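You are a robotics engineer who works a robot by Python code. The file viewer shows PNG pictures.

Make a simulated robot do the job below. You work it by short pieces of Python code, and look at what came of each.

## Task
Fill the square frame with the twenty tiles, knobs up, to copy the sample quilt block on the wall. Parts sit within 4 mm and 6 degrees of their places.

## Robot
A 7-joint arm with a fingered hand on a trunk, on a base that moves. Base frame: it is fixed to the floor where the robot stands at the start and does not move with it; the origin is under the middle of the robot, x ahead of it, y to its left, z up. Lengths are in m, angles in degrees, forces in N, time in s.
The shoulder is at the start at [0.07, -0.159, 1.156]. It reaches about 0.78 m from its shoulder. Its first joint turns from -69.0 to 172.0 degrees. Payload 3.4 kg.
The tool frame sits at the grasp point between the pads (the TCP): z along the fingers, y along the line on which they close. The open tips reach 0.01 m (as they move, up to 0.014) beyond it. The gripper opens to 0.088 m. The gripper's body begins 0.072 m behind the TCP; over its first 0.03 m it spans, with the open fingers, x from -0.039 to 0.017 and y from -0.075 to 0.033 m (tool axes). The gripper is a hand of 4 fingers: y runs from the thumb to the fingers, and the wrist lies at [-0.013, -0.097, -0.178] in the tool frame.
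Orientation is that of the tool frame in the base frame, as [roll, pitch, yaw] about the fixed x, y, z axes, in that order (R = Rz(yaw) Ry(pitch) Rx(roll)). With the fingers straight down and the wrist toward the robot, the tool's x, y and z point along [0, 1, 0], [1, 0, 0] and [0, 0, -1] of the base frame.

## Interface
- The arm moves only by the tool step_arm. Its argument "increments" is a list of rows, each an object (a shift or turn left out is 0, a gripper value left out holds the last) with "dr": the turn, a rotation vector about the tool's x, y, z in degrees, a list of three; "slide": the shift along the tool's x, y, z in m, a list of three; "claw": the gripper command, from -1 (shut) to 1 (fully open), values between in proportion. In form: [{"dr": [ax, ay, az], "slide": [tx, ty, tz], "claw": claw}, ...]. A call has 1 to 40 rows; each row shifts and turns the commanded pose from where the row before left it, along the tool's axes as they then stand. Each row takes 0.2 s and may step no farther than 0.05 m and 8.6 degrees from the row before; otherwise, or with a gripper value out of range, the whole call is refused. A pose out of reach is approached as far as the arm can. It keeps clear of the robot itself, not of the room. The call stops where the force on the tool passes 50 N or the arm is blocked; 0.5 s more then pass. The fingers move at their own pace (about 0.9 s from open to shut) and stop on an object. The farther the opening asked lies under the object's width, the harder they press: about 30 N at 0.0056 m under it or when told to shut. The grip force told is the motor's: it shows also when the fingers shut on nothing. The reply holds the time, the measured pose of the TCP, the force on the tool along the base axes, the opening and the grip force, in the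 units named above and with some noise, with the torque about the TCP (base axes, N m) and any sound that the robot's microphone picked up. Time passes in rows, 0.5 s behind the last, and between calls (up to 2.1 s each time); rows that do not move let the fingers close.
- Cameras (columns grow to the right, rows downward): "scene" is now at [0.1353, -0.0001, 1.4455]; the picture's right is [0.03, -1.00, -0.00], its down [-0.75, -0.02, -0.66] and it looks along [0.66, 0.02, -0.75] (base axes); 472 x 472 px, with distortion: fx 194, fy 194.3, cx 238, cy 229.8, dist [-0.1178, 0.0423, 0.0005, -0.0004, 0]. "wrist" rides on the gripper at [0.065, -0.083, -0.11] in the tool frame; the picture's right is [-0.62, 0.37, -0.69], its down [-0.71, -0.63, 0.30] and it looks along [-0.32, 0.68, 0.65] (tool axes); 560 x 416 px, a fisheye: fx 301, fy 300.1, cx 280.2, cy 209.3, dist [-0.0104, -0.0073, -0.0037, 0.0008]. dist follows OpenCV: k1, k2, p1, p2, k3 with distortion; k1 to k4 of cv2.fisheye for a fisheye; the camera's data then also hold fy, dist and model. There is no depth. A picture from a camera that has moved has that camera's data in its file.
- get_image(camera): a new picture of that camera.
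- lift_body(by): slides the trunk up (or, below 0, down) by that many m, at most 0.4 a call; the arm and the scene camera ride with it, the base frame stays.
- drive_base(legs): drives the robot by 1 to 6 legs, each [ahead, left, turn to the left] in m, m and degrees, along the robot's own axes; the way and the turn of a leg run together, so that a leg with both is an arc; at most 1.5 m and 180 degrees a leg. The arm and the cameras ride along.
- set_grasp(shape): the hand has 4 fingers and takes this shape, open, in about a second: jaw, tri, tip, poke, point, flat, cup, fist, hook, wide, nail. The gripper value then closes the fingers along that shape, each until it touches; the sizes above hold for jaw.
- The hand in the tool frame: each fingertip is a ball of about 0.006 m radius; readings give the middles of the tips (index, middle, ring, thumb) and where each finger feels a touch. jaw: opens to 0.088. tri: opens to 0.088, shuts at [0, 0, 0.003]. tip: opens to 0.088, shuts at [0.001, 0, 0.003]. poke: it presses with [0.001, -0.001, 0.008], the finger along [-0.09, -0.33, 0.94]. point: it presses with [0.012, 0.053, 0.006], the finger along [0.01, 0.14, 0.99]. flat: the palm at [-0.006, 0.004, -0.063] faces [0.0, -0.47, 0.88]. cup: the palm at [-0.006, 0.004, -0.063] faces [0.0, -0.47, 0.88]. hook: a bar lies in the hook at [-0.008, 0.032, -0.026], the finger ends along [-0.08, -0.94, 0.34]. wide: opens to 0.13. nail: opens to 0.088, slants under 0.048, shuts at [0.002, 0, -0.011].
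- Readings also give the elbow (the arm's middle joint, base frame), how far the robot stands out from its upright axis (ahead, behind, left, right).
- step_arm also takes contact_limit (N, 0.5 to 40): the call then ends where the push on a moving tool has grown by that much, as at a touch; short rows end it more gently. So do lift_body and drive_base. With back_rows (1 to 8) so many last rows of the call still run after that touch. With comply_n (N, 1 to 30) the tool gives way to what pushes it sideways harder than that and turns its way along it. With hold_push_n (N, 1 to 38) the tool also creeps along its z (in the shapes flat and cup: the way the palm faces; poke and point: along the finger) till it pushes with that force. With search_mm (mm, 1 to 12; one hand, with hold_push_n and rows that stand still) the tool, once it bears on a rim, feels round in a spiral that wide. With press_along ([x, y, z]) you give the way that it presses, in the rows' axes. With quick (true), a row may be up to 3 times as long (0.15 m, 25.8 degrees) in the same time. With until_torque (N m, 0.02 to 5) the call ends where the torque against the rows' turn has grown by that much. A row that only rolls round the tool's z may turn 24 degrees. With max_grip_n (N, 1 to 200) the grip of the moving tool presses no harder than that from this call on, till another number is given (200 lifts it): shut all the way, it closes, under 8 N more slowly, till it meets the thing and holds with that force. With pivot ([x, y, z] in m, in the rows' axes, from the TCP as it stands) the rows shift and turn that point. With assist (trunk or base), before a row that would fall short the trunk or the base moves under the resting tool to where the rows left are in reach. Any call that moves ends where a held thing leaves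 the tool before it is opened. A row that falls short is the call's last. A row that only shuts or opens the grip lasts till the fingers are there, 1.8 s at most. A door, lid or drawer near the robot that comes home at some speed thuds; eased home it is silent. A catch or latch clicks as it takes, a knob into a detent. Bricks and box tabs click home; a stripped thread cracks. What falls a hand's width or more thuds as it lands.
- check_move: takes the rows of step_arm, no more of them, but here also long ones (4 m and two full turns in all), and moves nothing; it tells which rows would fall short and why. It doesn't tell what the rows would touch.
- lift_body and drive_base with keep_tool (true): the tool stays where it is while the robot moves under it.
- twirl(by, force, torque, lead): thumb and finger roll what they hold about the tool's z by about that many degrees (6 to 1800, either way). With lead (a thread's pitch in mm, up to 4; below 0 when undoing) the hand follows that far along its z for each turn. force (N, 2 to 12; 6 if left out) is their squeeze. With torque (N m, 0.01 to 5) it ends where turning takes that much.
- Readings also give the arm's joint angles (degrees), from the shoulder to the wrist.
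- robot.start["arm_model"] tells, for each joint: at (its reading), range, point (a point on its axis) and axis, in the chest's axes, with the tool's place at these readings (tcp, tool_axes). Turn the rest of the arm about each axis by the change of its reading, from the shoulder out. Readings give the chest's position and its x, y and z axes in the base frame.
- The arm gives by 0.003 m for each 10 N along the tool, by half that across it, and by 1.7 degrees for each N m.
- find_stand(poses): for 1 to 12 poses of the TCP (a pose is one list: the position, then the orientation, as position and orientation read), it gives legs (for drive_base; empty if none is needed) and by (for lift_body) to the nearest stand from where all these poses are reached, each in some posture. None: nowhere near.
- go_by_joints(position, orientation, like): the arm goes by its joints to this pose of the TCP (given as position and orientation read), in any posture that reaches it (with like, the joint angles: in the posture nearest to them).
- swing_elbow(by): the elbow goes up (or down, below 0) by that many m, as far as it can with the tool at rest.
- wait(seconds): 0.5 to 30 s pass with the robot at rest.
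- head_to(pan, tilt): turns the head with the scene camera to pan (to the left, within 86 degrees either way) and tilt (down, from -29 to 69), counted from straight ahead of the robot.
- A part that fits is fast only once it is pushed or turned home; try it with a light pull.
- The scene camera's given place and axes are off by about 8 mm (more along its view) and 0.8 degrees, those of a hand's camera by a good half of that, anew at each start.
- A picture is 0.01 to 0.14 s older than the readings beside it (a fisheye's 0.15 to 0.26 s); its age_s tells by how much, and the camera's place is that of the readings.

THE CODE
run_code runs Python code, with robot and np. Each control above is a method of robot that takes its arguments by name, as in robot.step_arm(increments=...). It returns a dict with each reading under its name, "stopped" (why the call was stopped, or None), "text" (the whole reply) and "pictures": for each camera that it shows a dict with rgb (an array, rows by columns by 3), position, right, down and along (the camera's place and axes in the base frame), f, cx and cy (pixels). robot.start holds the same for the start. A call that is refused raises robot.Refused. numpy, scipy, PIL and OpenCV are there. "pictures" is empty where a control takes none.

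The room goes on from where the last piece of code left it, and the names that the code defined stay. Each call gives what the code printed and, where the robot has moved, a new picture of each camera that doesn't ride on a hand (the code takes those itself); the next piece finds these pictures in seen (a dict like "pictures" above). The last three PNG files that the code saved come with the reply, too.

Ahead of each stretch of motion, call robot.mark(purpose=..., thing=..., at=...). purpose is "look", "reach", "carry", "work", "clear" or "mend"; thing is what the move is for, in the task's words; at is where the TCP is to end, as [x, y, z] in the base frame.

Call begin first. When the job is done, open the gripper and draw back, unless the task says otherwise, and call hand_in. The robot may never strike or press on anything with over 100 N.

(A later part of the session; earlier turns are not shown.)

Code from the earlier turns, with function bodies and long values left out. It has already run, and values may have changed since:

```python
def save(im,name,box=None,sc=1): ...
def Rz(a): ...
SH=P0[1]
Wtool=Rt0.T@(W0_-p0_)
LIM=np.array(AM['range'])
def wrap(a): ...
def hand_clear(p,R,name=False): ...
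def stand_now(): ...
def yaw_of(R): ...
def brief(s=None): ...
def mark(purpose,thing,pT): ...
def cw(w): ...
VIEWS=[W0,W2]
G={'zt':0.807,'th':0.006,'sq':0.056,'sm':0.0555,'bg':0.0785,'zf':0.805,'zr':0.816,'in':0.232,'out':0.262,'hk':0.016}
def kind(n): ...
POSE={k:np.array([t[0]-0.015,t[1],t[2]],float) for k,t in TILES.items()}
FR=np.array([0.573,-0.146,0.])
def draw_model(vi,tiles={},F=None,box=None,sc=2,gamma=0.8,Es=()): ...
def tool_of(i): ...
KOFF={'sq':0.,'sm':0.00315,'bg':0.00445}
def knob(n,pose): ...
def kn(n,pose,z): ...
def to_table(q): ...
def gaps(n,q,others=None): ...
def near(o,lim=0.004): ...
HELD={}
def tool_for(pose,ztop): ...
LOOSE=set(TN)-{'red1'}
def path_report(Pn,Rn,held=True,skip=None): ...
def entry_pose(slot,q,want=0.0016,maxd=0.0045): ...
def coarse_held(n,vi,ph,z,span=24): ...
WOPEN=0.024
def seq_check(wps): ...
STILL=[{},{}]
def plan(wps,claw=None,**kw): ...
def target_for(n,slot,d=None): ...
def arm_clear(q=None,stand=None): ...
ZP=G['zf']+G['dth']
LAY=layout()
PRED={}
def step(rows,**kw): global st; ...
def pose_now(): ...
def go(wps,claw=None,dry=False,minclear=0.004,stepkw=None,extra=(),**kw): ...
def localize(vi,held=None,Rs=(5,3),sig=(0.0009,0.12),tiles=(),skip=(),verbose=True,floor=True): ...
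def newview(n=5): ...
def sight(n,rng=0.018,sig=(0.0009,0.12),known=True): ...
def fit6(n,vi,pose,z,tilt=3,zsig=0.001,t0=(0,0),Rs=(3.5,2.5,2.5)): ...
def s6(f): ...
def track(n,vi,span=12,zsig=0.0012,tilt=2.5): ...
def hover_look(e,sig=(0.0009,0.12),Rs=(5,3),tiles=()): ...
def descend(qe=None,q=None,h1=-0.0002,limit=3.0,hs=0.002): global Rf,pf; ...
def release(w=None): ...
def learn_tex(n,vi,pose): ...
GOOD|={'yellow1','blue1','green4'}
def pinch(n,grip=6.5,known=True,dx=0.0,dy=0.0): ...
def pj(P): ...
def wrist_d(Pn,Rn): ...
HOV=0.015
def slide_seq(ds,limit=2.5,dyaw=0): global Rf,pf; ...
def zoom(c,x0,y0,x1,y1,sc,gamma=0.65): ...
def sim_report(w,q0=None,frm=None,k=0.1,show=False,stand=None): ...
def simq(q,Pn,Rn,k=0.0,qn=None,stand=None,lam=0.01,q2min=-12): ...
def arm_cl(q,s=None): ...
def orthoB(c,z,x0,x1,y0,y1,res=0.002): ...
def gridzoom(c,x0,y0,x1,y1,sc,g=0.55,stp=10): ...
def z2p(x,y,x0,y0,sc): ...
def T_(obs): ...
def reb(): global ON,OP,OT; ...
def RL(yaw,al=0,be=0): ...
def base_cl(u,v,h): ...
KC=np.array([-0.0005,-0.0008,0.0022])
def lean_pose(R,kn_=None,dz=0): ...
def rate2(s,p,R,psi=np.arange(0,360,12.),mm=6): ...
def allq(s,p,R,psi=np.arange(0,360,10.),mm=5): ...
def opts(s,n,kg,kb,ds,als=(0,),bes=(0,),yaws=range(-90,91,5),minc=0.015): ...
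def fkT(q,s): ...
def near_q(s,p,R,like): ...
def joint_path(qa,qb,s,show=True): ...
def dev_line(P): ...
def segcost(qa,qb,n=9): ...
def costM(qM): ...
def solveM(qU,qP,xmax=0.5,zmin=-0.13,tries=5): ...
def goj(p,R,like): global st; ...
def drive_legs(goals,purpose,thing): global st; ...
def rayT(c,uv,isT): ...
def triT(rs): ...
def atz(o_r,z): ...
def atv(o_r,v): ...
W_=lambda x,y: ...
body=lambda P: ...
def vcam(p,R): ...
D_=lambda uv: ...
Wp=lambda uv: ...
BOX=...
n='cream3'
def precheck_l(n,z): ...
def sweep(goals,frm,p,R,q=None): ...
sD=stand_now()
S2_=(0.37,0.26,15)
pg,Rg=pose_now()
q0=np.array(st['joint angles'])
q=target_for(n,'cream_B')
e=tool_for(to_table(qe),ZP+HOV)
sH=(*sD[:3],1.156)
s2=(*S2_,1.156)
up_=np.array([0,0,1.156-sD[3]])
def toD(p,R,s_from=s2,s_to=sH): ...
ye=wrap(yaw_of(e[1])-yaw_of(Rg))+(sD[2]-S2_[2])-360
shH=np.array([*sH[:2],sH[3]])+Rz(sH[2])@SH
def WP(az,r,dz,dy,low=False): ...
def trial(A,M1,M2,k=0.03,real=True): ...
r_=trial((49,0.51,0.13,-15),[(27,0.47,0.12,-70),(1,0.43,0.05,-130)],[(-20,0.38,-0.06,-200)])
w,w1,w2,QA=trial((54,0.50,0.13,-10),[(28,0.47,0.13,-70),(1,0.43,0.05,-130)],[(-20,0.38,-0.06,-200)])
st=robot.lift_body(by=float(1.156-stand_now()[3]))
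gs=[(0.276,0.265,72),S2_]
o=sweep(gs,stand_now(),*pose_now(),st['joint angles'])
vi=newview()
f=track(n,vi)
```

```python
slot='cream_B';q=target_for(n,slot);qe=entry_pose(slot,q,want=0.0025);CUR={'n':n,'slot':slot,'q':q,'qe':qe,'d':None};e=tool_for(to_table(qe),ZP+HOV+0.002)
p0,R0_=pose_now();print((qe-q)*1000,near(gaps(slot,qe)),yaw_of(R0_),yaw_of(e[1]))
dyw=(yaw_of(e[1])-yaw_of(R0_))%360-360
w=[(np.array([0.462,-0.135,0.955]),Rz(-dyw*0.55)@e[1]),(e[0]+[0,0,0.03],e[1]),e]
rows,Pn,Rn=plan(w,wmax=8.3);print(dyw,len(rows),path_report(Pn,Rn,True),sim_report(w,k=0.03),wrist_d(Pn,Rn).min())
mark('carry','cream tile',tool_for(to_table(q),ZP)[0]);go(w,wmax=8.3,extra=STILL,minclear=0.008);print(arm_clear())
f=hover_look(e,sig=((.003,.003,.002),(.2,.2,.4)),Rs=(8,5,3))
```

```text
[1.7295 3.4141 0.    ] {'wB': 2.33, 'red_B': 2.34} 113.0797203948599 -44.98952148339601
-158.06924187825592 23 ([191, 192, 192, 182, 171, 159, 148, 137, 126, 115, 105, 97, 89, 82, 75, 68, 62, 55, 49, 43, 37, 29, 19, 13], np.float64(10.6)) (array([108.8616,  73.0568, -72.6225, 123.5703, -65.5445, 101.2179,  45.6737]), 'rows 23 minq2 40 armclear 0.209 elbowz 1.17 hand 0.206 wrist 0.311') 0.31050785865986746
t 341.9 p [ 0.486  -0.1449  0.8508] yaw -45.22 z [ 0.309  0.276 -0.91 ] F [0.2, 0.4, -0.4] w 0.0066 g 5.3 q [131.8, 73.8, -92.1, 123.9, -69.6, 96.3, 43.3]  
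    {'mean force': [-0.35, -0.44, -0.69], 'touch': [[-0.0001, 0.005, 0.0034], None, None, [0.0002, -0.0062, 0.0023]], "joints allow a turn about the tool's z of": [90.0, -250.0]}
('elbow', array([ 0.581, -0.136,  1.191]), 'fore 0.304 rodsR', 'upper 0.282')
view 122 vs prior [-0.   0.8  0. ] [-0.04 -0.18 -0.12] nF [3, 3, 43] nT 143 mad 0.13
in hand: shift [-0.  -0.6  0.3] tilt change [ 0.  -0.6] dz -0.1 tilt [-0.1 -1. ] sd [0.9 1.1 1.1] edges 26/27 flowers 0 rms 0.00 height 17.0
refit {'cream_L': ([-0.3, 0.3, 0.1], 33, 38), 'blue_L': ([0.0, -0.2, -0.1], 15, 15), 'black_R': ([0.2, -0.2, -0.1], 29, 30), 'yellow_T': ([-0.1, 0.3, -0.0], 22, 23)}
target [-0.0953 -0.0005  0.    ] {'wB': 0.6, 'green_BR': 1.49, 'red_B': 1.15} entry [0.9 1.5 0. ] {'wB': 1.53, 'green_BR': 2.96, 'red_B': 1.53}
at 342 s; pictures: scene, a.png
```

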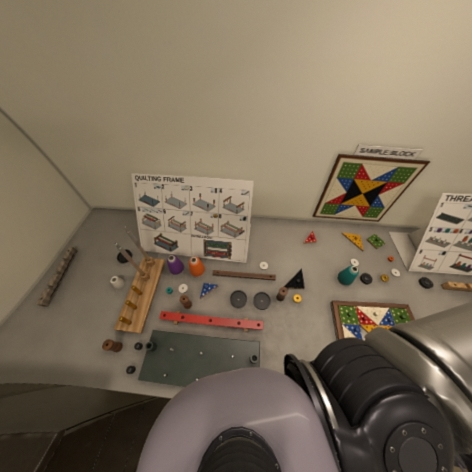

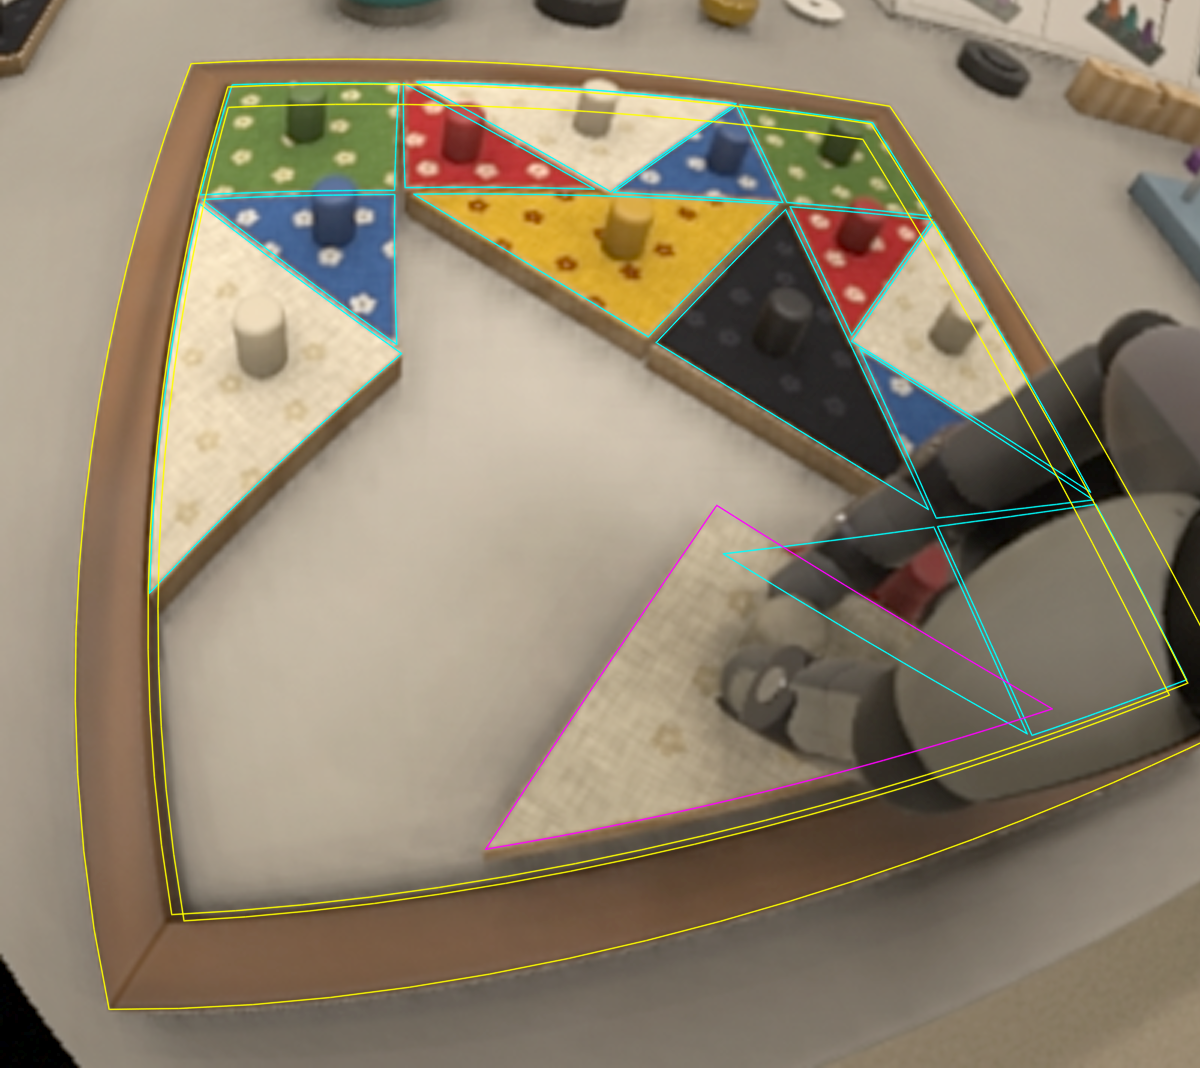

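```python
CUR['qe']=entry_pose(slot,CUR['q'],want=0.0025);CUR['q']=CUR['q']+[0,0.0003,0]
f=descend(h1=0.0002)
```

```text
t 344.3 p [ 0.4852 -0.1479  0.8342] yaw -44.98 z [ 0.285  0.281 -0.916] F [0.8, 0.9, 2.9] w 0.0067 g 4.6 q [132.1, 75.2, -90.1, 121.8, -68.6, 92.9, 43.2]  
    {'mean force': [0.15, 0.6, 1.96], 'touch': [[0.0001, 0.0043, 0.0034], None, None, [0.001, -0.0076, 0.0018]], "joints allow a turn about the tool's z of": [100.0, -260.0]}
view 123 vs prior [-0.1  0.4 -0.2] [ 0.05  0.1  -0.02] nF [3, 3, 43] nT 188 mad 0.10
in hand: shift [ 0.5  0.9 -1.5] tilt change [-0.5 -0.8] dz 0.3 tilt [-0.3 -0.4] sd [0.9 1.2 0.9] edges 29/29 flowers 0 rms 0.00 height 0.3
tool err [-0.1  0.4 -0.2] corner heights [ 0.5 -0.1  0.4] ERR [ 0.48  1.27 -1.42] {'wB': -0.29, 'green_BR': 3.54, 'red_B': 1.42}
at 344 s; pictures: scene, b.png
```

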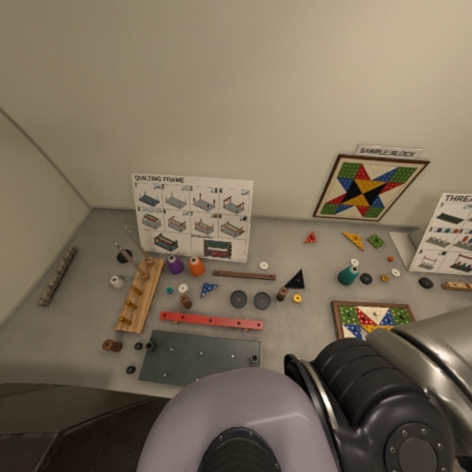

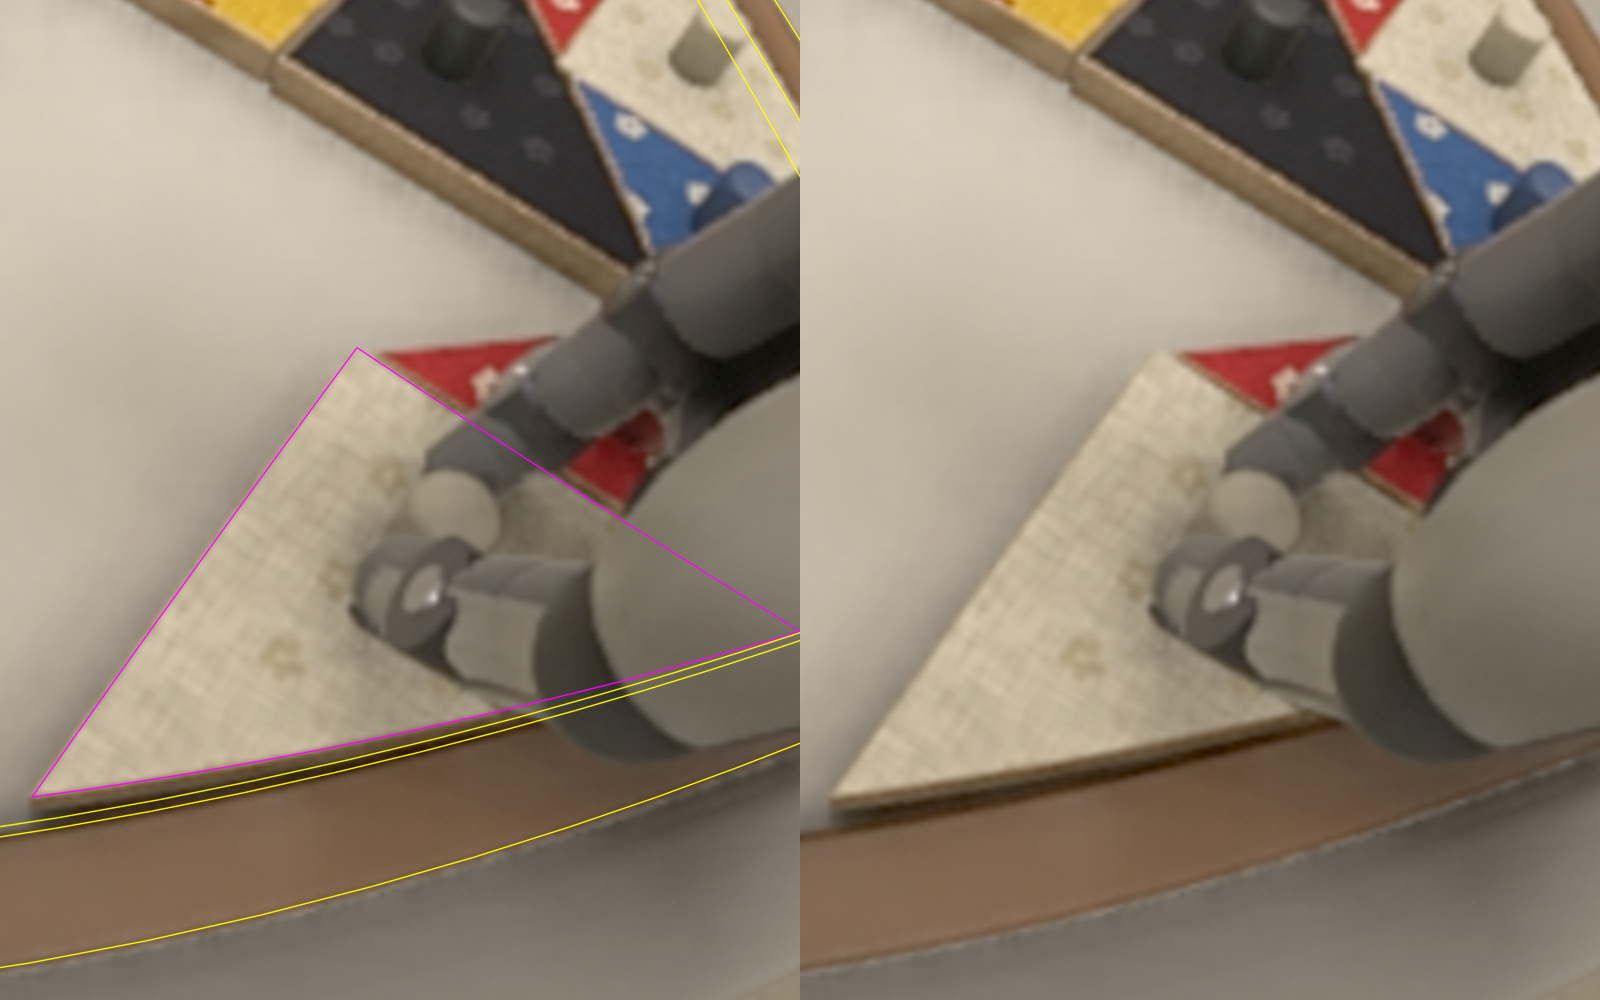

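```python
f=slide_seq([(0,-0.3,1.0),(-0.2,-1.2,1.0),(-0.3,-1.3,0.1)],dyaw=1.4)
```

```text
t 345.7 p [ 0.4844 -0.1485  0.834 ] yaw -43.68 z [ 0.28   0.289 -0.916] F [0.2, 0.6, 1.2] w 0.0067 g 4.8 q [131.8, 75.3, -90.1, 121.0, -69.7, 93.0, 42.9]  
    {'mean force': [-0.1, 0.06, 0.85], 'touch': [[-0.0001, 0.004, 0.0032], None, None, [0.0015, -0.0069, 0.0022]], "joints allow a turn about the tool's z of": [100.0, -260.0]}
view 124 vs prior [-0.1  0.2  0.2] [ 0.01 -0.02  0.03] nF [3, 3, 43] nT 183 mad 0.10
in hand: shift [-0.3 -0.2 -1. ] tilt change [ 0.6 -1. ] dz -0.3 tilt [ 0.4 -1.4] sd [0.9 1.2 1. ] edges 28/29 flowers 0 rms 0.00 height 0.2
tool err [-0.1  0.2  0.2] corner heights [ 1.1  0.2 -0.7] ERR [-0.08 -0.08 -0.89] {'wB': -0.35, 'green_BR': 2.01, 'red_B': 1.06}
at 346 s; pictures: scene, b.png
```

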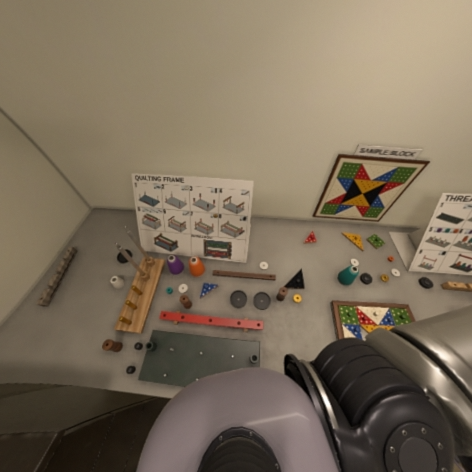

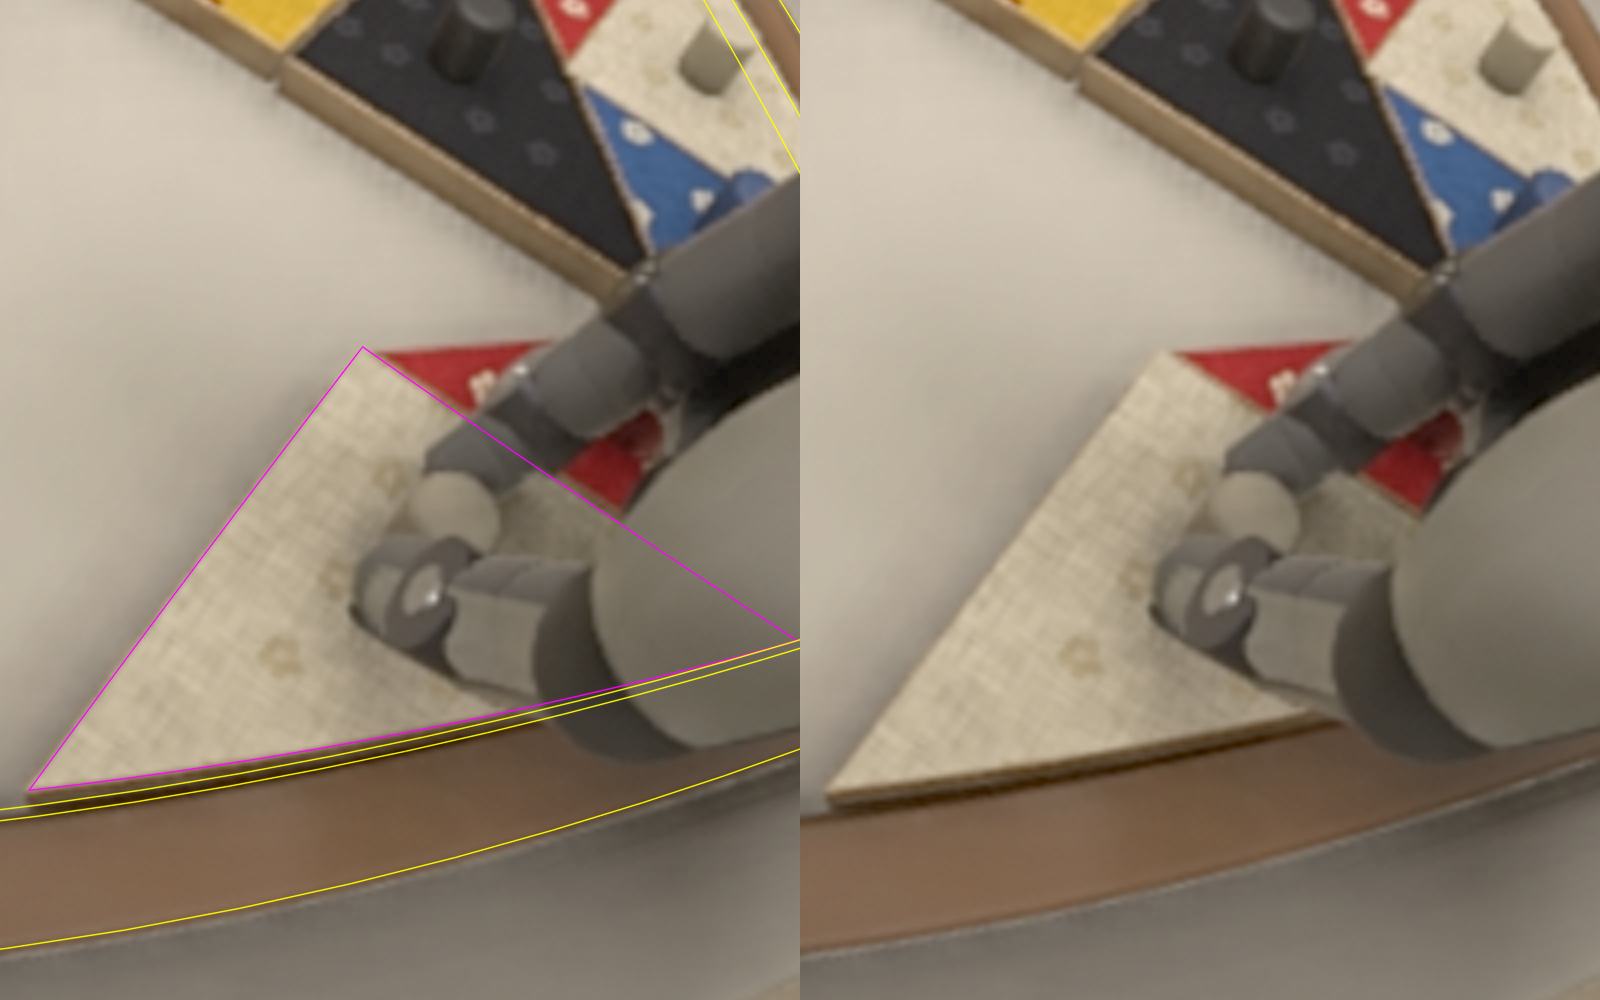

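```python
f=release(w=0.02)
```

```text
t 347.2 p [ 0.4847 -0.1485  0.8337] yaw -43.68 z [ 0.28   0.289 -0.916] F [0.5, -0.1, -0.6] w 0.0178 g 0.1 q [131.9, 75.3, -90.1, 121.0, -69.7, 93.0, 42.9]  
    {'mean force': [-0.02, -0.09, 0.34], "joints allow a turn about the tool's z of": [100.0, -260.0]}
view 125 vs prior [ 0.3  0.  -0.3] [ 0.01 -0.02 -0.01] nF [3, 3, 43] nT 182 mad 0.09
released ERR [-0.11 -0.14 -0.85] 21 / 24 flat? dz 2.0 tilt [-1.4  0.4] sd [1.1 1.4 1.1] edges 22/25 flowers 0 rms 0.00 {'wB': -0.34, 'green_BR': 1.94, 'red_B': 1.06} refit {'cream_R': ([0.4, 0.1, -0.0], 16, 20), 'blue_R': ([-0.4, 0.2, 0.1], 7, 7), 'cream_L': ([-0.2, 0.1, 0.0], 34, 41), 'blue_L': ([-0.1, 0.0, 0.0], 19, 19), 'black_R': ([-0.1, -0.1, 0.1], 30, 31), 'red_T': ([0.3, -0.5, -0.2], 13, 13), 'yellow_T': ([-0.1, 0.0, 0.0], 25, 26)}
at 347 s; pictures: scene, a.png
```

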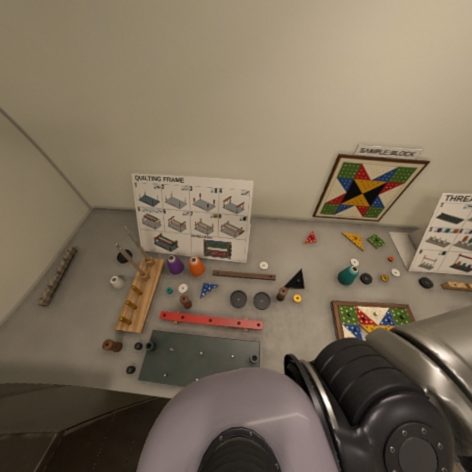

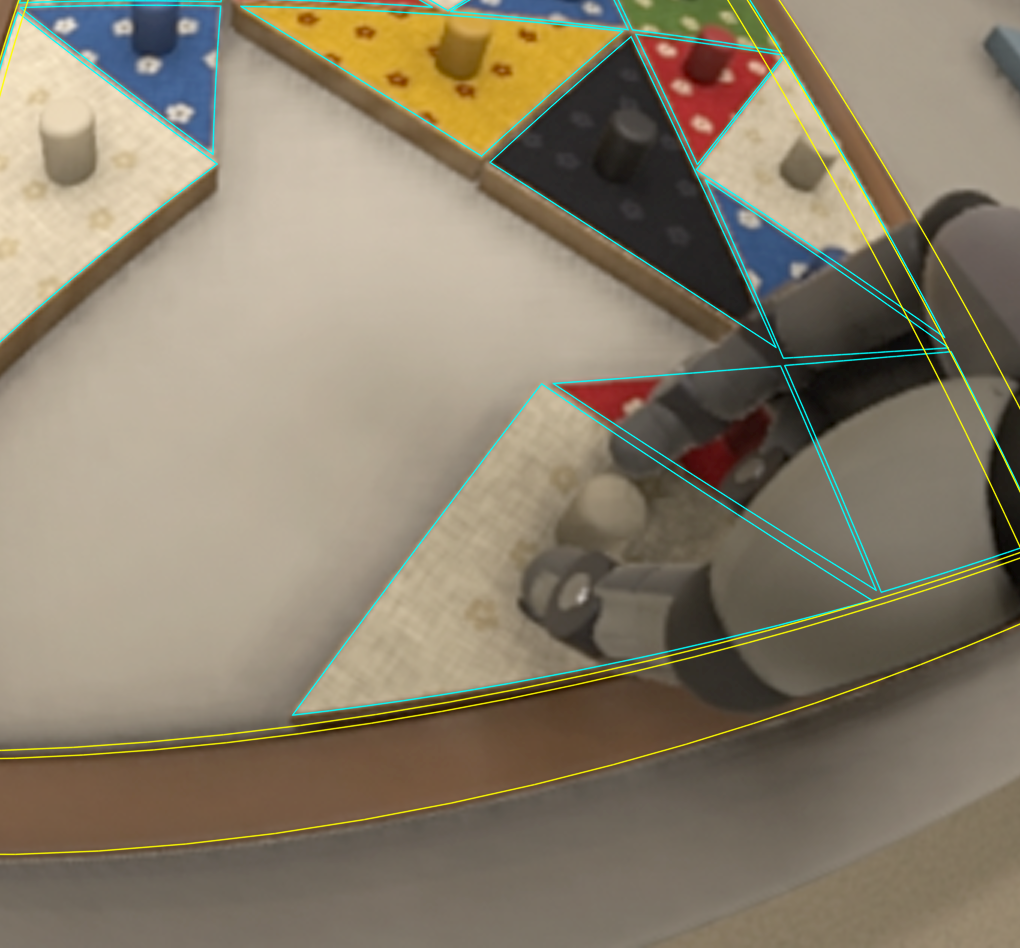

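```python
n='green4';slot='green_BL';s=stand_now();kg=np.r_[knob(n,POSE[n]),G['zt']+0.010];kb=np.r_[to_table(LAY[slot])[:2],ZP+0.010];p0,R0_=pose_now();q0=np.array(st['joint angles'])
d=90-0.57-POSE[n][2];print(d)
for y,al,be in [(-40,0,0),(-50,10,2),(-55,15,2),(-50,15,2),(-45,15,2),(-55,20,2),(-50,20,2),(-60,25,2)]:
    R=RL(y,al,be);g=lean_pose(R,kg);h=lean_pose(R,kg,0.028);e=lean_pose(RL(y+d,al,be),kb)
    w=[(p0+[0,0,0.04],R0_),(np.array([0.70,-0.21,0.885]),R),(h[0]+[-0.012,0,0.01],R),h,g];rows,Pn,Rn=plan(w,wmax=8.3);Q=simq(q0,Pn,Rn,0.03)
    w2=[h,(np.array([0.80,-0.225,0.875]),Rz(8)@R),(e[0]+[0,0,0.04],e[1]),e];rows2,Pn2,Rn2=plan(w2,frm=g,wmax=8.3);Q2=simq(Q[-1],Pn2,Rn2,0.03);QA=np.vstack([Q,Q2])
    print(y,al,be,Q[-1].round(),Q2[-1].round(),'hand %.3f %s box %.3f'%(*hand_clear(*g,True)[:2],OT.query(g[0]+BOX@R.T)[0].min()),'path %.3f'%min(hand_clear(p,R_) for p,R_ in zip(np.vstack([Pn,Pn2]),np.vstack([Rn,Rn2]))),'arm %.3f'%min(arm_cl(q_) for q_ in QA),'wrist %.3f %.3f'%(wrist_d(Pn,Rn).max(),wrist_d(Pn2,Rn2).min()),seq_check(w+w2))
```

```text
54.025401395908474
-40 0 0 [ 85.  37. -48.  40. -98.  29. 147.] [109.  63. -68. 135. -80.  92. -18.] hand 0.021 wall box 0.019 path 0.021 arm 0.094 wrist 0.557 0.253 None
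-50 10 2 [ 92.  40. -38.  47. -96.  21. 144.] [113.  66. -72. 131. -84.  92.  -4.] hand 0.033 wall box 0.030 path 0.031 arm 0.097 wrist 0.547 0.272 None
-55 15 2 [ 95.  43. -32.  49. -95.  17. 142.] [115.  68. -73. 129. -86.  92.   4.] hand 0.039 wall box 0.036 path 0.028 arm 0.098 wrist 0.544 0.280 None
-50 15 2 [ 93.  43. -35.  47. -88.  23. 135.] [115.  67. -73. 127. -88.  91.   2.] hand 0.036 wall box 0.033 path 0.029 arm 0.091 wrist 0.547 0.286 None
-45 15 2 [ 90.  43. -37.  45. -83.  28. 132.] [113.  66. -71. 126. -91.  90.   1.] hand 0.032 wall box 0.030 path 0.029 arm 0.084 wrist 0.551 0.293 None
-55 20 2 [ 96.  47. -28.  50. -86.  18. 130.] [117.  69. -74. 125. -90.  91.   9.] hand 0.041 boardR box 0.038 path 0.026 arm 0.094 wrist 0.542 0.295 None
-50 20 2 [ 92.  45. -33.  47. -81.  26. 129.] [114.  68. -72. 124. -92.  91.   8.] hand 0.039 wall box 0.036 path 0.025 arm 0.086 wrist 0.547 0.302 None
-60 25 2 [102.  54. -16.  53. -81.  11. 115.] [120.  72. -76. 123. -92.  92.  16.] hand 0.038 boardR box 0.031 path 0.023 arm 0.098 wrist 0.537 0.304 None
at 347 s; pictures: scene
```

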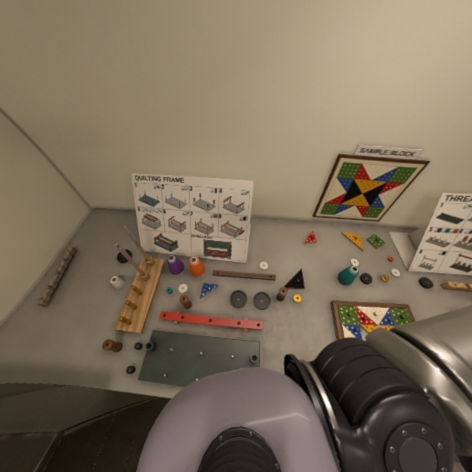

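```python
def gpose(n,R,dz=0): return lean_pose(R,np.r_[knob(n,POSE[n]),G['zt']+0.010],dz)
def approach_l(n,R,w,dz=0.028,known=True,sig=(0.0009,0.12),dry=False,vmax=0.04):
    h=gpose(n,R,dz);w=list(w)+[h];rows,Pn,Rn=plan(w,wmax=8.3,vmax=vmax);rep=path_report(Pn,Rn,False,n);print(rep,sim_report(w,k=0.03))
    if dry: go(w,dry=True,wmax=8.3,vmax=vmax);return
    assert min(rep[0][3:])>=8
    mark('reach',n[:-1]+' tile',gpose(n,R)[0]);go(w,claw=cw(WOPEN),wmax=8.3,vmax=vmax,extra=STILL,minclear=0.008)
    print(arm_clear());f=sight(n,known=known,sig=sig);print('flowers',learn_tex(n,len(VIEWS)-1,f['pose']));return f
RG=RL(-47,18,2);h=gpose(n,RG,0.028)
f=approach_l(n,RG,[(p0+[0,0,0.04],R0_),(np.array([0.70,-0.21,0.885]),RG),(h[0]+[-0.03,0.004,0.016],RG)])
```

```text
([14, 11, 22, 33, 34, 35, 39, 39, 45, 53, 63, 57, 65, 86, 72, 67, 64, 58], np.float64(10.7)) (array([ 97.7002,  43.2413, -39.7842,  50.7632, -83.149 ,  29.1883, 129.9041]), 'rows 17 minq2 36 armclear 0.092 elbowz 1.16 hand 0.026 wrist 0.304')
t 351.8 p [ 0.9703 -0.2685  0.849 ] yaw -46.75 z [ 0.248  0.188 -0.95 ] F [0.3, 0.1, 0.3] w 0.0212 g 0.0 q [101.5, 46.5, -34.7, 51.5, -89.7, 25.8, 128.0]  
    {'mean force': [0.21, 0.2, 0.28], "joints allow a turn about the tool's z of": [10.0, -30.0]}
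('elbow', array([ 0.708, -0.038,  1.172]), 'fore 0.091 boardR', 'upper 0.240')
view 126 vs prior [-0.   1.1 -1.5] [ 0.06  0.02 -0.08] nF [0, 0, 0] nT 48 mad 0.07
seen green4 [ 0.971  -0.2683 31.9783] moved [ 0.1 -2.6 -3.4] score 0.62 25 / 26 4 size ratio 0.999
flowers (5, 5)
at 352 s; pictures: scene, a.png
```

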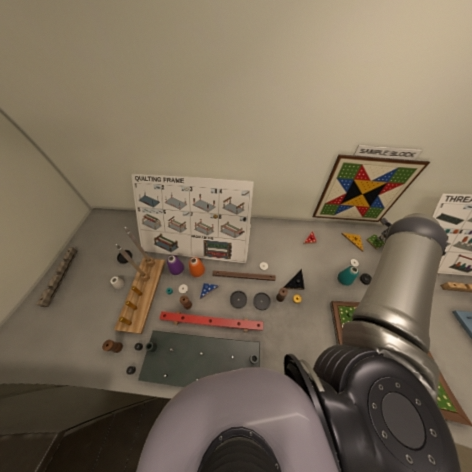

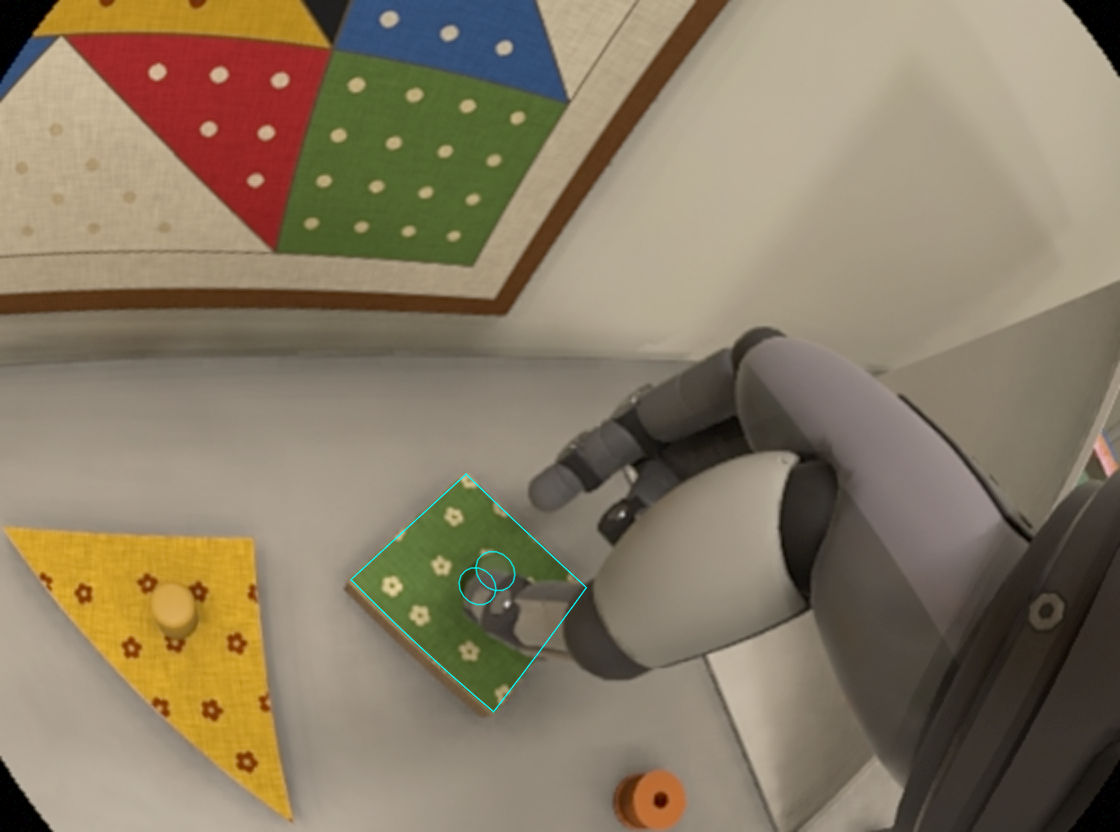

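```python
def precheck_l(n,z=None,known=True):
    z=G['zt'] if z is None else z;vi=newview()
    if known: localize(vi,None,tiles=sorted((GOOD&LOOSE)-{n}),Rs=(4,3))
    p=coarse_held(n,vi,POSE[n],z,4);f=fit6(n,vi,p,z,tilt=0.01,zsig=0.0006);pt,Rt=tool_of(vi)
    yl=Rt[:,1]*[1,1,0];yl/=np.linalg.norm(yl);L=np.c_[np.cross([0,0,1],yl),yl,[0,0,1]];c0=pt+Rt@KC
    k=L.T@(f['o']+f['M']@[KOFF[kind(n)],0,0.01]-c0);k0=L.T@(np.r_[knob(n,POSE[n]),z+0.01]-c0)
    print('knob off the pinch point (side, along, up)',(k*1000).round(1),'by the earlier fit',(k0*1000).round(1),s6(f))
    bx=(170,190,330,350);save(np.hstack([draw_model(vi,{'a':f['P'],**kn(n,f['x'][:3],f['o'][2])},None,bx,4,0.6),zoom(VIEWS[vi],*bx,4,0.6)]),'b.png');return k,k0,f,L
def down_l(n,R,dz=0.0007,known=True):
    g=gpose(n,R,dz);go([g],vmax=0.012,ease=(0.5,0.2),extra=STILL,minclear=0.008);return precheck_l(n,None,known)
k,k0,f,L=down_l(n,RG)
```

```text
t 353.3 p [ 0.9691 -0.2729  0.8222] yaw -46.75 z [ 0.248  0.188 -0.95 ] F [0.3, -0.5, 0.0] w 0.0212 g 0.1 q [93.5, 47.9, -30.2, 45.8, -88.1, 25.6, 128.7]  
    {'mean force': [0.21, -0.3, -0.01], "joints allow a turn about the tool's z of": [10.0, -30.0]}
view 127 vs prior [-1.1 -1.  -0. ] [-0.03  0.04 -0.08] nF [0, 0, 0] nT 42 mad 0.06
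knob off the pinch point (side, along, up) [ 2.4 -0.1 -1.4] by the earlier fit [ 2.1 -0.2 -0.9] dz -0.5 tilt [0. 0.] sd [0.3 0.  0. ] edges 22/22 flowers 4 rms 0.03
at 353 s; pictures: scene, b.png
```

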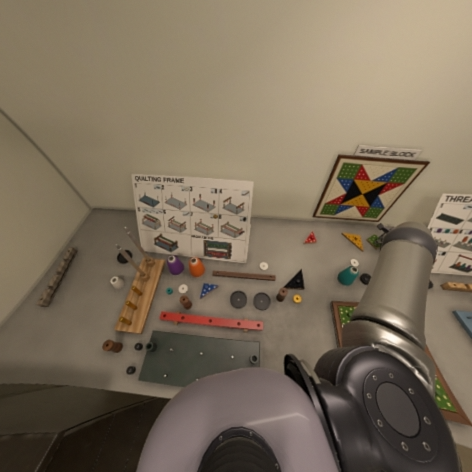

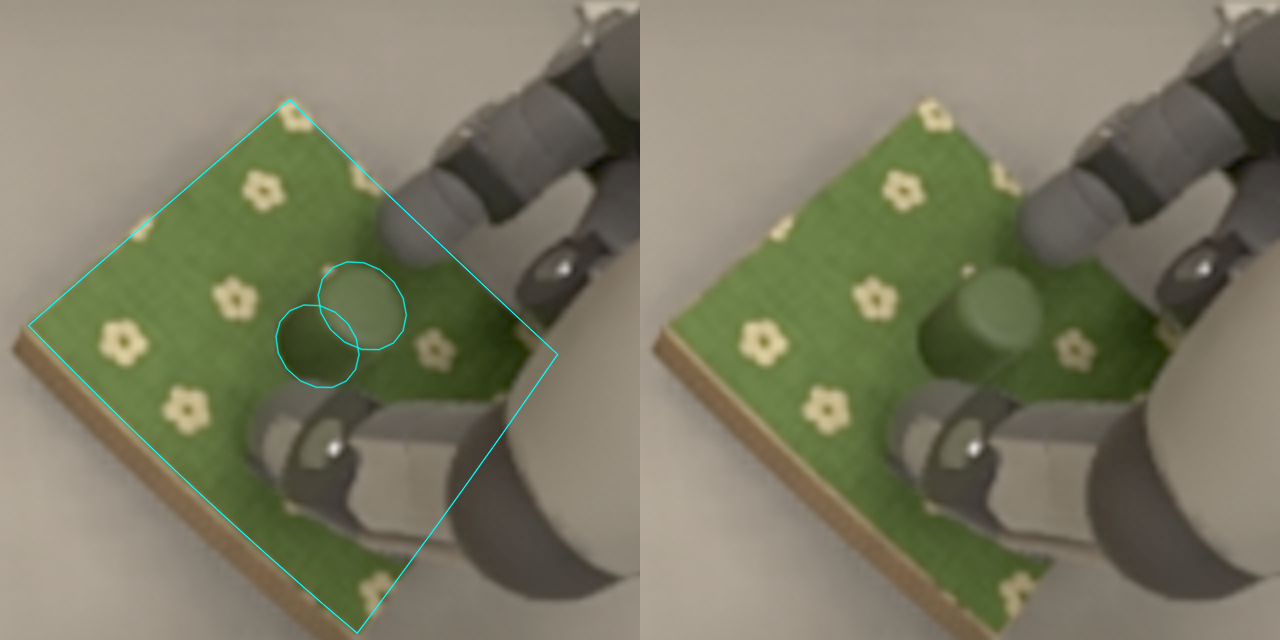

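```python
def close_l(n,k,k0,L,known=True,grip=5.0):
    kk=0.7*k+0.3*k0;d=np.array([kk[0],kk[1] if abs(kk[1])>0.001 else 0,min(kk[2]+0.0005,0) if kk[2]<-0.001 else 0])
    if abs(k[0]-k0[0])>0.0014 or abs(d[0])>0.0035 or abs(d[1])>0.0035 or abs(kk[2])>0.0035: print('CHECK FIRST');return False
    if abs(d[0])>0.0005 or d[2]<-0.0008:
        step([{'slide':[float(a) for a in pose_now()[1].T@(L@d)]}]+STILL);k,k0,f,L=precheck_l(n,None,known)
        if abs(k[0])>0.0007: print('STILL OFF');return False
    pinch(n,grip,known);return bool(HELD) and st['gripper_force']>3
ok=close_l(n,k,k0,L);print(ok)
```

```text
t 354.0 p [ 0.9713 -0.2702  0.8201] yaw -46.75 z [ 0.248  0.188 -0.95 ] F [-0.1, -1.0, -0.7] w 0.0212 g 0.0 q [93.1, 47.7, -29.9, 45.7, -88.0, 25.4, 128.8]  
    {'mean force': [-0.41, 0.6, 0.01], "joints allow a turn about the tool's z of": [10.0, -30.0]}
view 128 vs prior [-0.4  0.2 -0.6] [ 0.01  0.02 -0.08] nF [0, 0, 0] nT 44 mad 0.05
knob off the pinch point (side, along, up) [0.2 0.1 0. ] by the earlier fit [0.1 0.1 0.5] dz -0.5 tilt [0. 0.] sd [0.3 0.  0. ] edges 21/21 flowers 4 rms 0.07
t 355.3 p [ 0.9712 -0.2701  0.82  ] yaw -46.75 z [ 0.248  0.188 -0.95 ] F [-0.2, 0.0, -0.8] w 0.0056 g 4.8 q [93.1, 47.7, -29.9, 45.7, -88.0, 25.4, 128.8]  
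    {'mean force': [-0.04, -0.14, -0.03], 'touch': [[-0.0007, 0.0044, 0.0037], None, None, [-0.0001, -0.0084, 0.0022]], "joints allow a turn about the tool's z of": [10.0, -30.0]}
view 129 vs prior [ 0.1  0.5 -0.4] [ 0.03 -0.01 -0.08] nF [0, 0, 0] nT 44 mad 0.05
tile moved [-1.1  0.7 -0.4] knob in tool [-0.9 -1.8  1.1] dz -0.4 tilt [-0.3 -0.4] sd [0.2 0.3 0.3] edges 25/25 flowers 5 rms 0.07 tips [[1.0, 8.2, 3.3], [-0.3, -12.2, 1.7]]
True
at 355 s; pictures: scene, b.png
```

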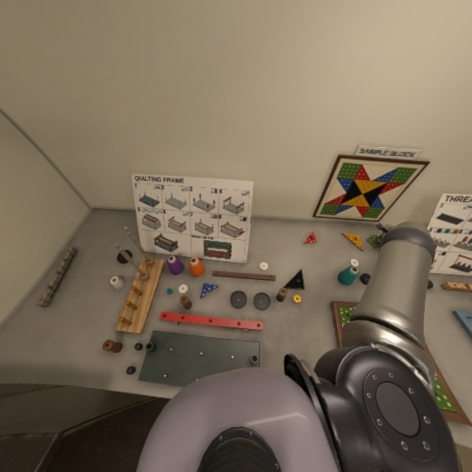

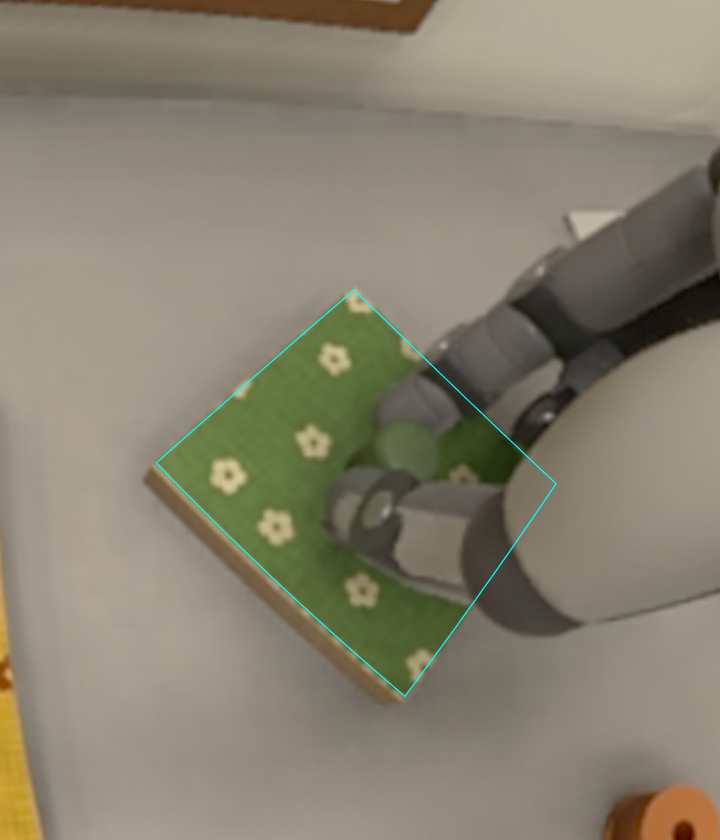

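```python
def carry_l(n,slot,via,d=None,want=0.002,za=0.03,zb=0.025,dry=False,sig=((.002,.002,.0015),(.15,.15,.3)),Rs=(7,5,3),turn=None,q=None):
    global CUR
    q=target_for(n,slot,d) if q is None else q;qe=entry_pose(slot,q,want=want);e=tool_for(to_table(qe),ZP+HOV);CUR={'n':n,'slot':slot,'q':q,'qe':qe,'d':d};p0,R0_=pose_now()
    dy=float(wrap(yaw_of(e[1])-yaw_of(R0_))) if turn is None else turn
    w=[(p0+[0,0,za],R0_)]+[(np.array(v[:3],float),Rz(-(1-v[3])*dy)@e[1]) for v in via]+[(e[0]+[0,0,zb],e[1]),e]
    rows,Pn,Rn=plan(w,wmax=8.3);rep=path_report(Pn,Rn,True);print('target',q,near(gaps(slot,q)),'entry',((qe-q)*1000).round(1),near(gaps(slot,qe)),'turn',round(dy),'\n',rep,sim_report(w,k=0.03))
    if dry: go(w+[tool_for(to_table(q),ZP-0.002)],dry=True,wmax=8.3);return
    assert min(rep[0][3:-3]+[99])>=8
    mark('carry',n[:-1]+' tile',tool_for(to_table(q),ZP)[0]);go(w,wmax=8.3,extra=STILL)
    if st['stopped'] or len([t for t in st.get('touch',[]) if t is not None])<2: print('TROUBLE');return
    print(arm_clear());return hover_look(e,sig=sig,Rs=Rs)
f=carry_l(n,slot,[(0.90,-0.255,0.878,0.05),(0.76,-0.21,0.88,0.35)],d=58)
```

```text
target [-0.0859  0.0853 90.    ] {'wB': 0.6, 'wL': 1.2, 'cream_L': 1.64, 'cream_B': 1.58} entry [ 0.9 -0.4  0. ] {'wB': 1.5, 'wL': 1.63, 'cream_L': 1.3, 'cream_B': 1.15} turn 58 
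 ([27, 26, 33, 42, 51, 64, 53, 41, 41, 39, 25, 23, 22, 22, 24, 20, 34, 25, 13], np.float64(8.6)) (array([123.8509,  64.8926, -80.7283, 125.4571, -97.3432,  86.8704,   3.9898]), 'rows 18 minq2 45 armclear 0.084 elbowz 1.15 hand 0.025 wrist 0.304')
t 360.1 p [ 0.4932 -0.0592  0.8477] yaw 10.64 z [-0.033  0.307 -0.951] F [1.2, -0.3, 0.2] w 0.0019 g 4.9 q [136.9, 65.0, -89.8, 126.0, -100.0, 81.6, 4.7]  
    {'mean force': [-0.1, -0.16, -0.25], 'touch': [[0.0013, 0.0038, 0.0035], None, None, [0.0008, -0.0077, 0.0031]], "joints allow a turn about the tool's z of": [50.0, -200.0]}
('elbow', array([ 0.606, -0.118,  1.228]), 'fore 0.286 rodsR', 'upper 0.285')
view 130 vs prior [-0.8 -0.2  1. ] [ 0.01 -0.12 -0.16] nF [0, 0, 21] nT 84 mad 0.10
in hand: shift [ 0.2  0.3 -4.1] tilt change [0.3 2.7] dz -1.1 tilt [0.3 2.5] sd [0.2 0.3 0.2] edges 26/26 flowers 5 rms 0.10 height 14.5
refit {'green_BR': ([-0.5, -0.3, -0.1], 5, 5), 'cream_L': ([0.6, 0.2, 0.1], 17, 18), 'red_B': ([-0.4, -0.3, 0.1], 11, 11), 'cream_B': ([0.1, -0.1, 0.0], 26, 28)}
target [-0.0859  0.0853 90.    ] {'wB': 0.6, 'wL': 1.2, 'cream_L': 2.16, 'cream_B': 1.65} entry [ 1.  -0.2  0. ] {'wB': 1.57, 'wL': 1.42, 'cream_L': 1.62, 'cream_B': 1.44}
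at 360 s; pictures: scene, a.png
```

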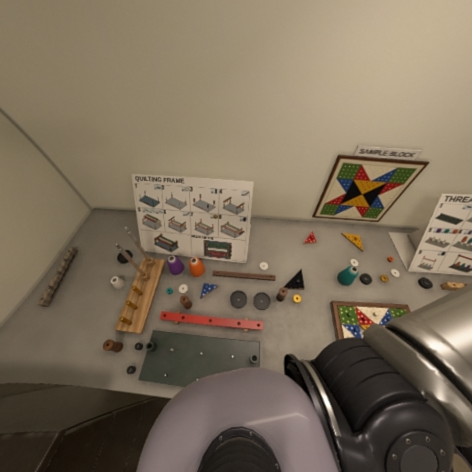

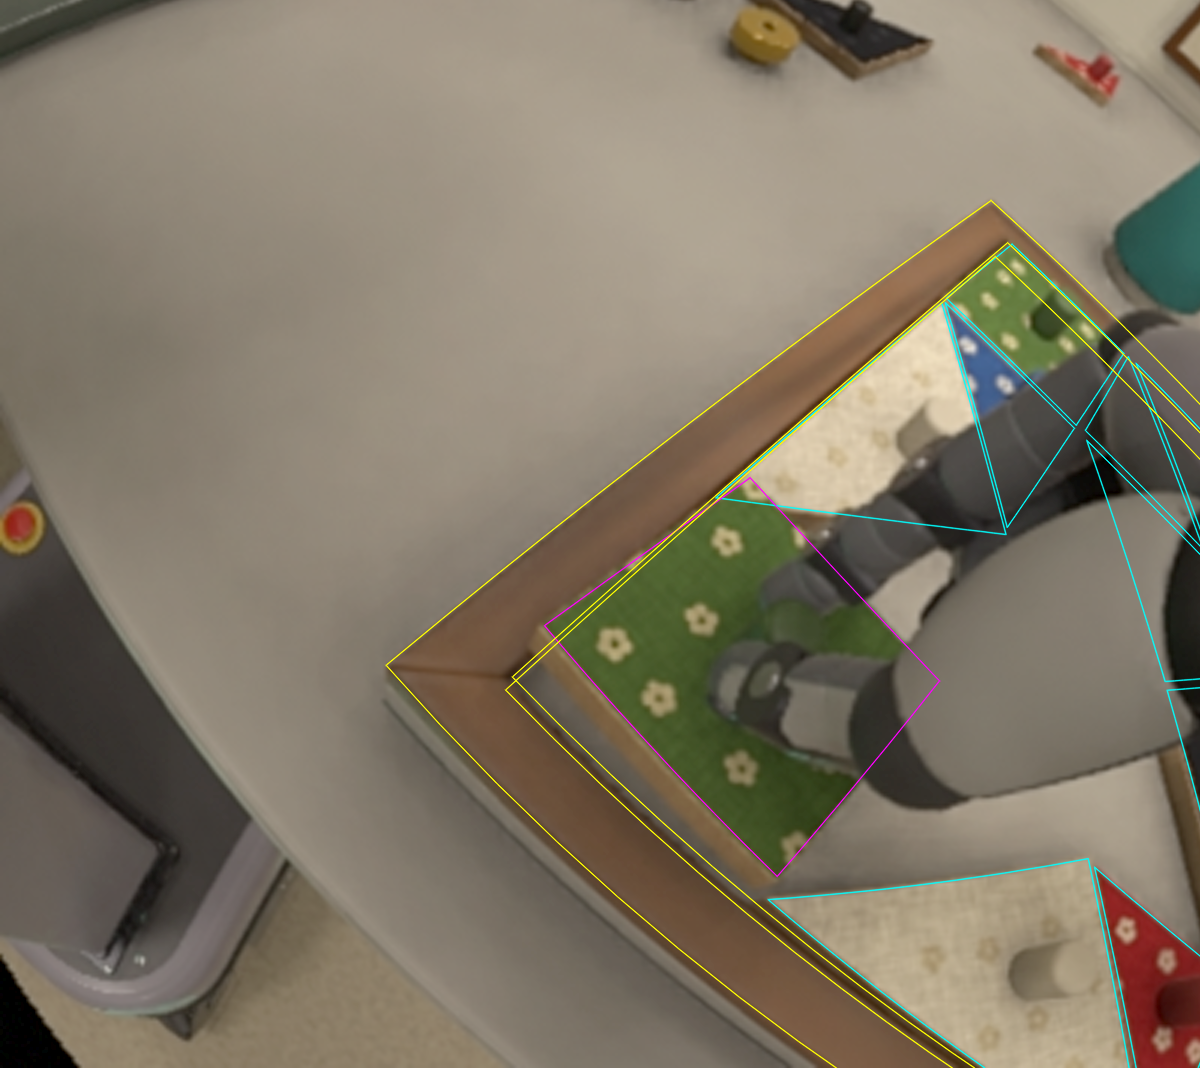

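```python
vi=len(VIEWS)-1;bx=(215,170,385,330)
save(np.hstack([draw_model(vi,{'*':f['P']},FR,bx,5,0.6),zoom(VIEWS[vi],*bx,5,0.6)]),'b.png')
print(st['fingertips'],st['width'])
```

```text
[[0.0009, 0.0077, 0.0042], [-0.0075, -0.0011, -0.0478], [-0.0202, -0.004, -0.0543], [0.0008, -0.0122, 0.0035]] 0.0019
at 360 s; pictures: b.png
```

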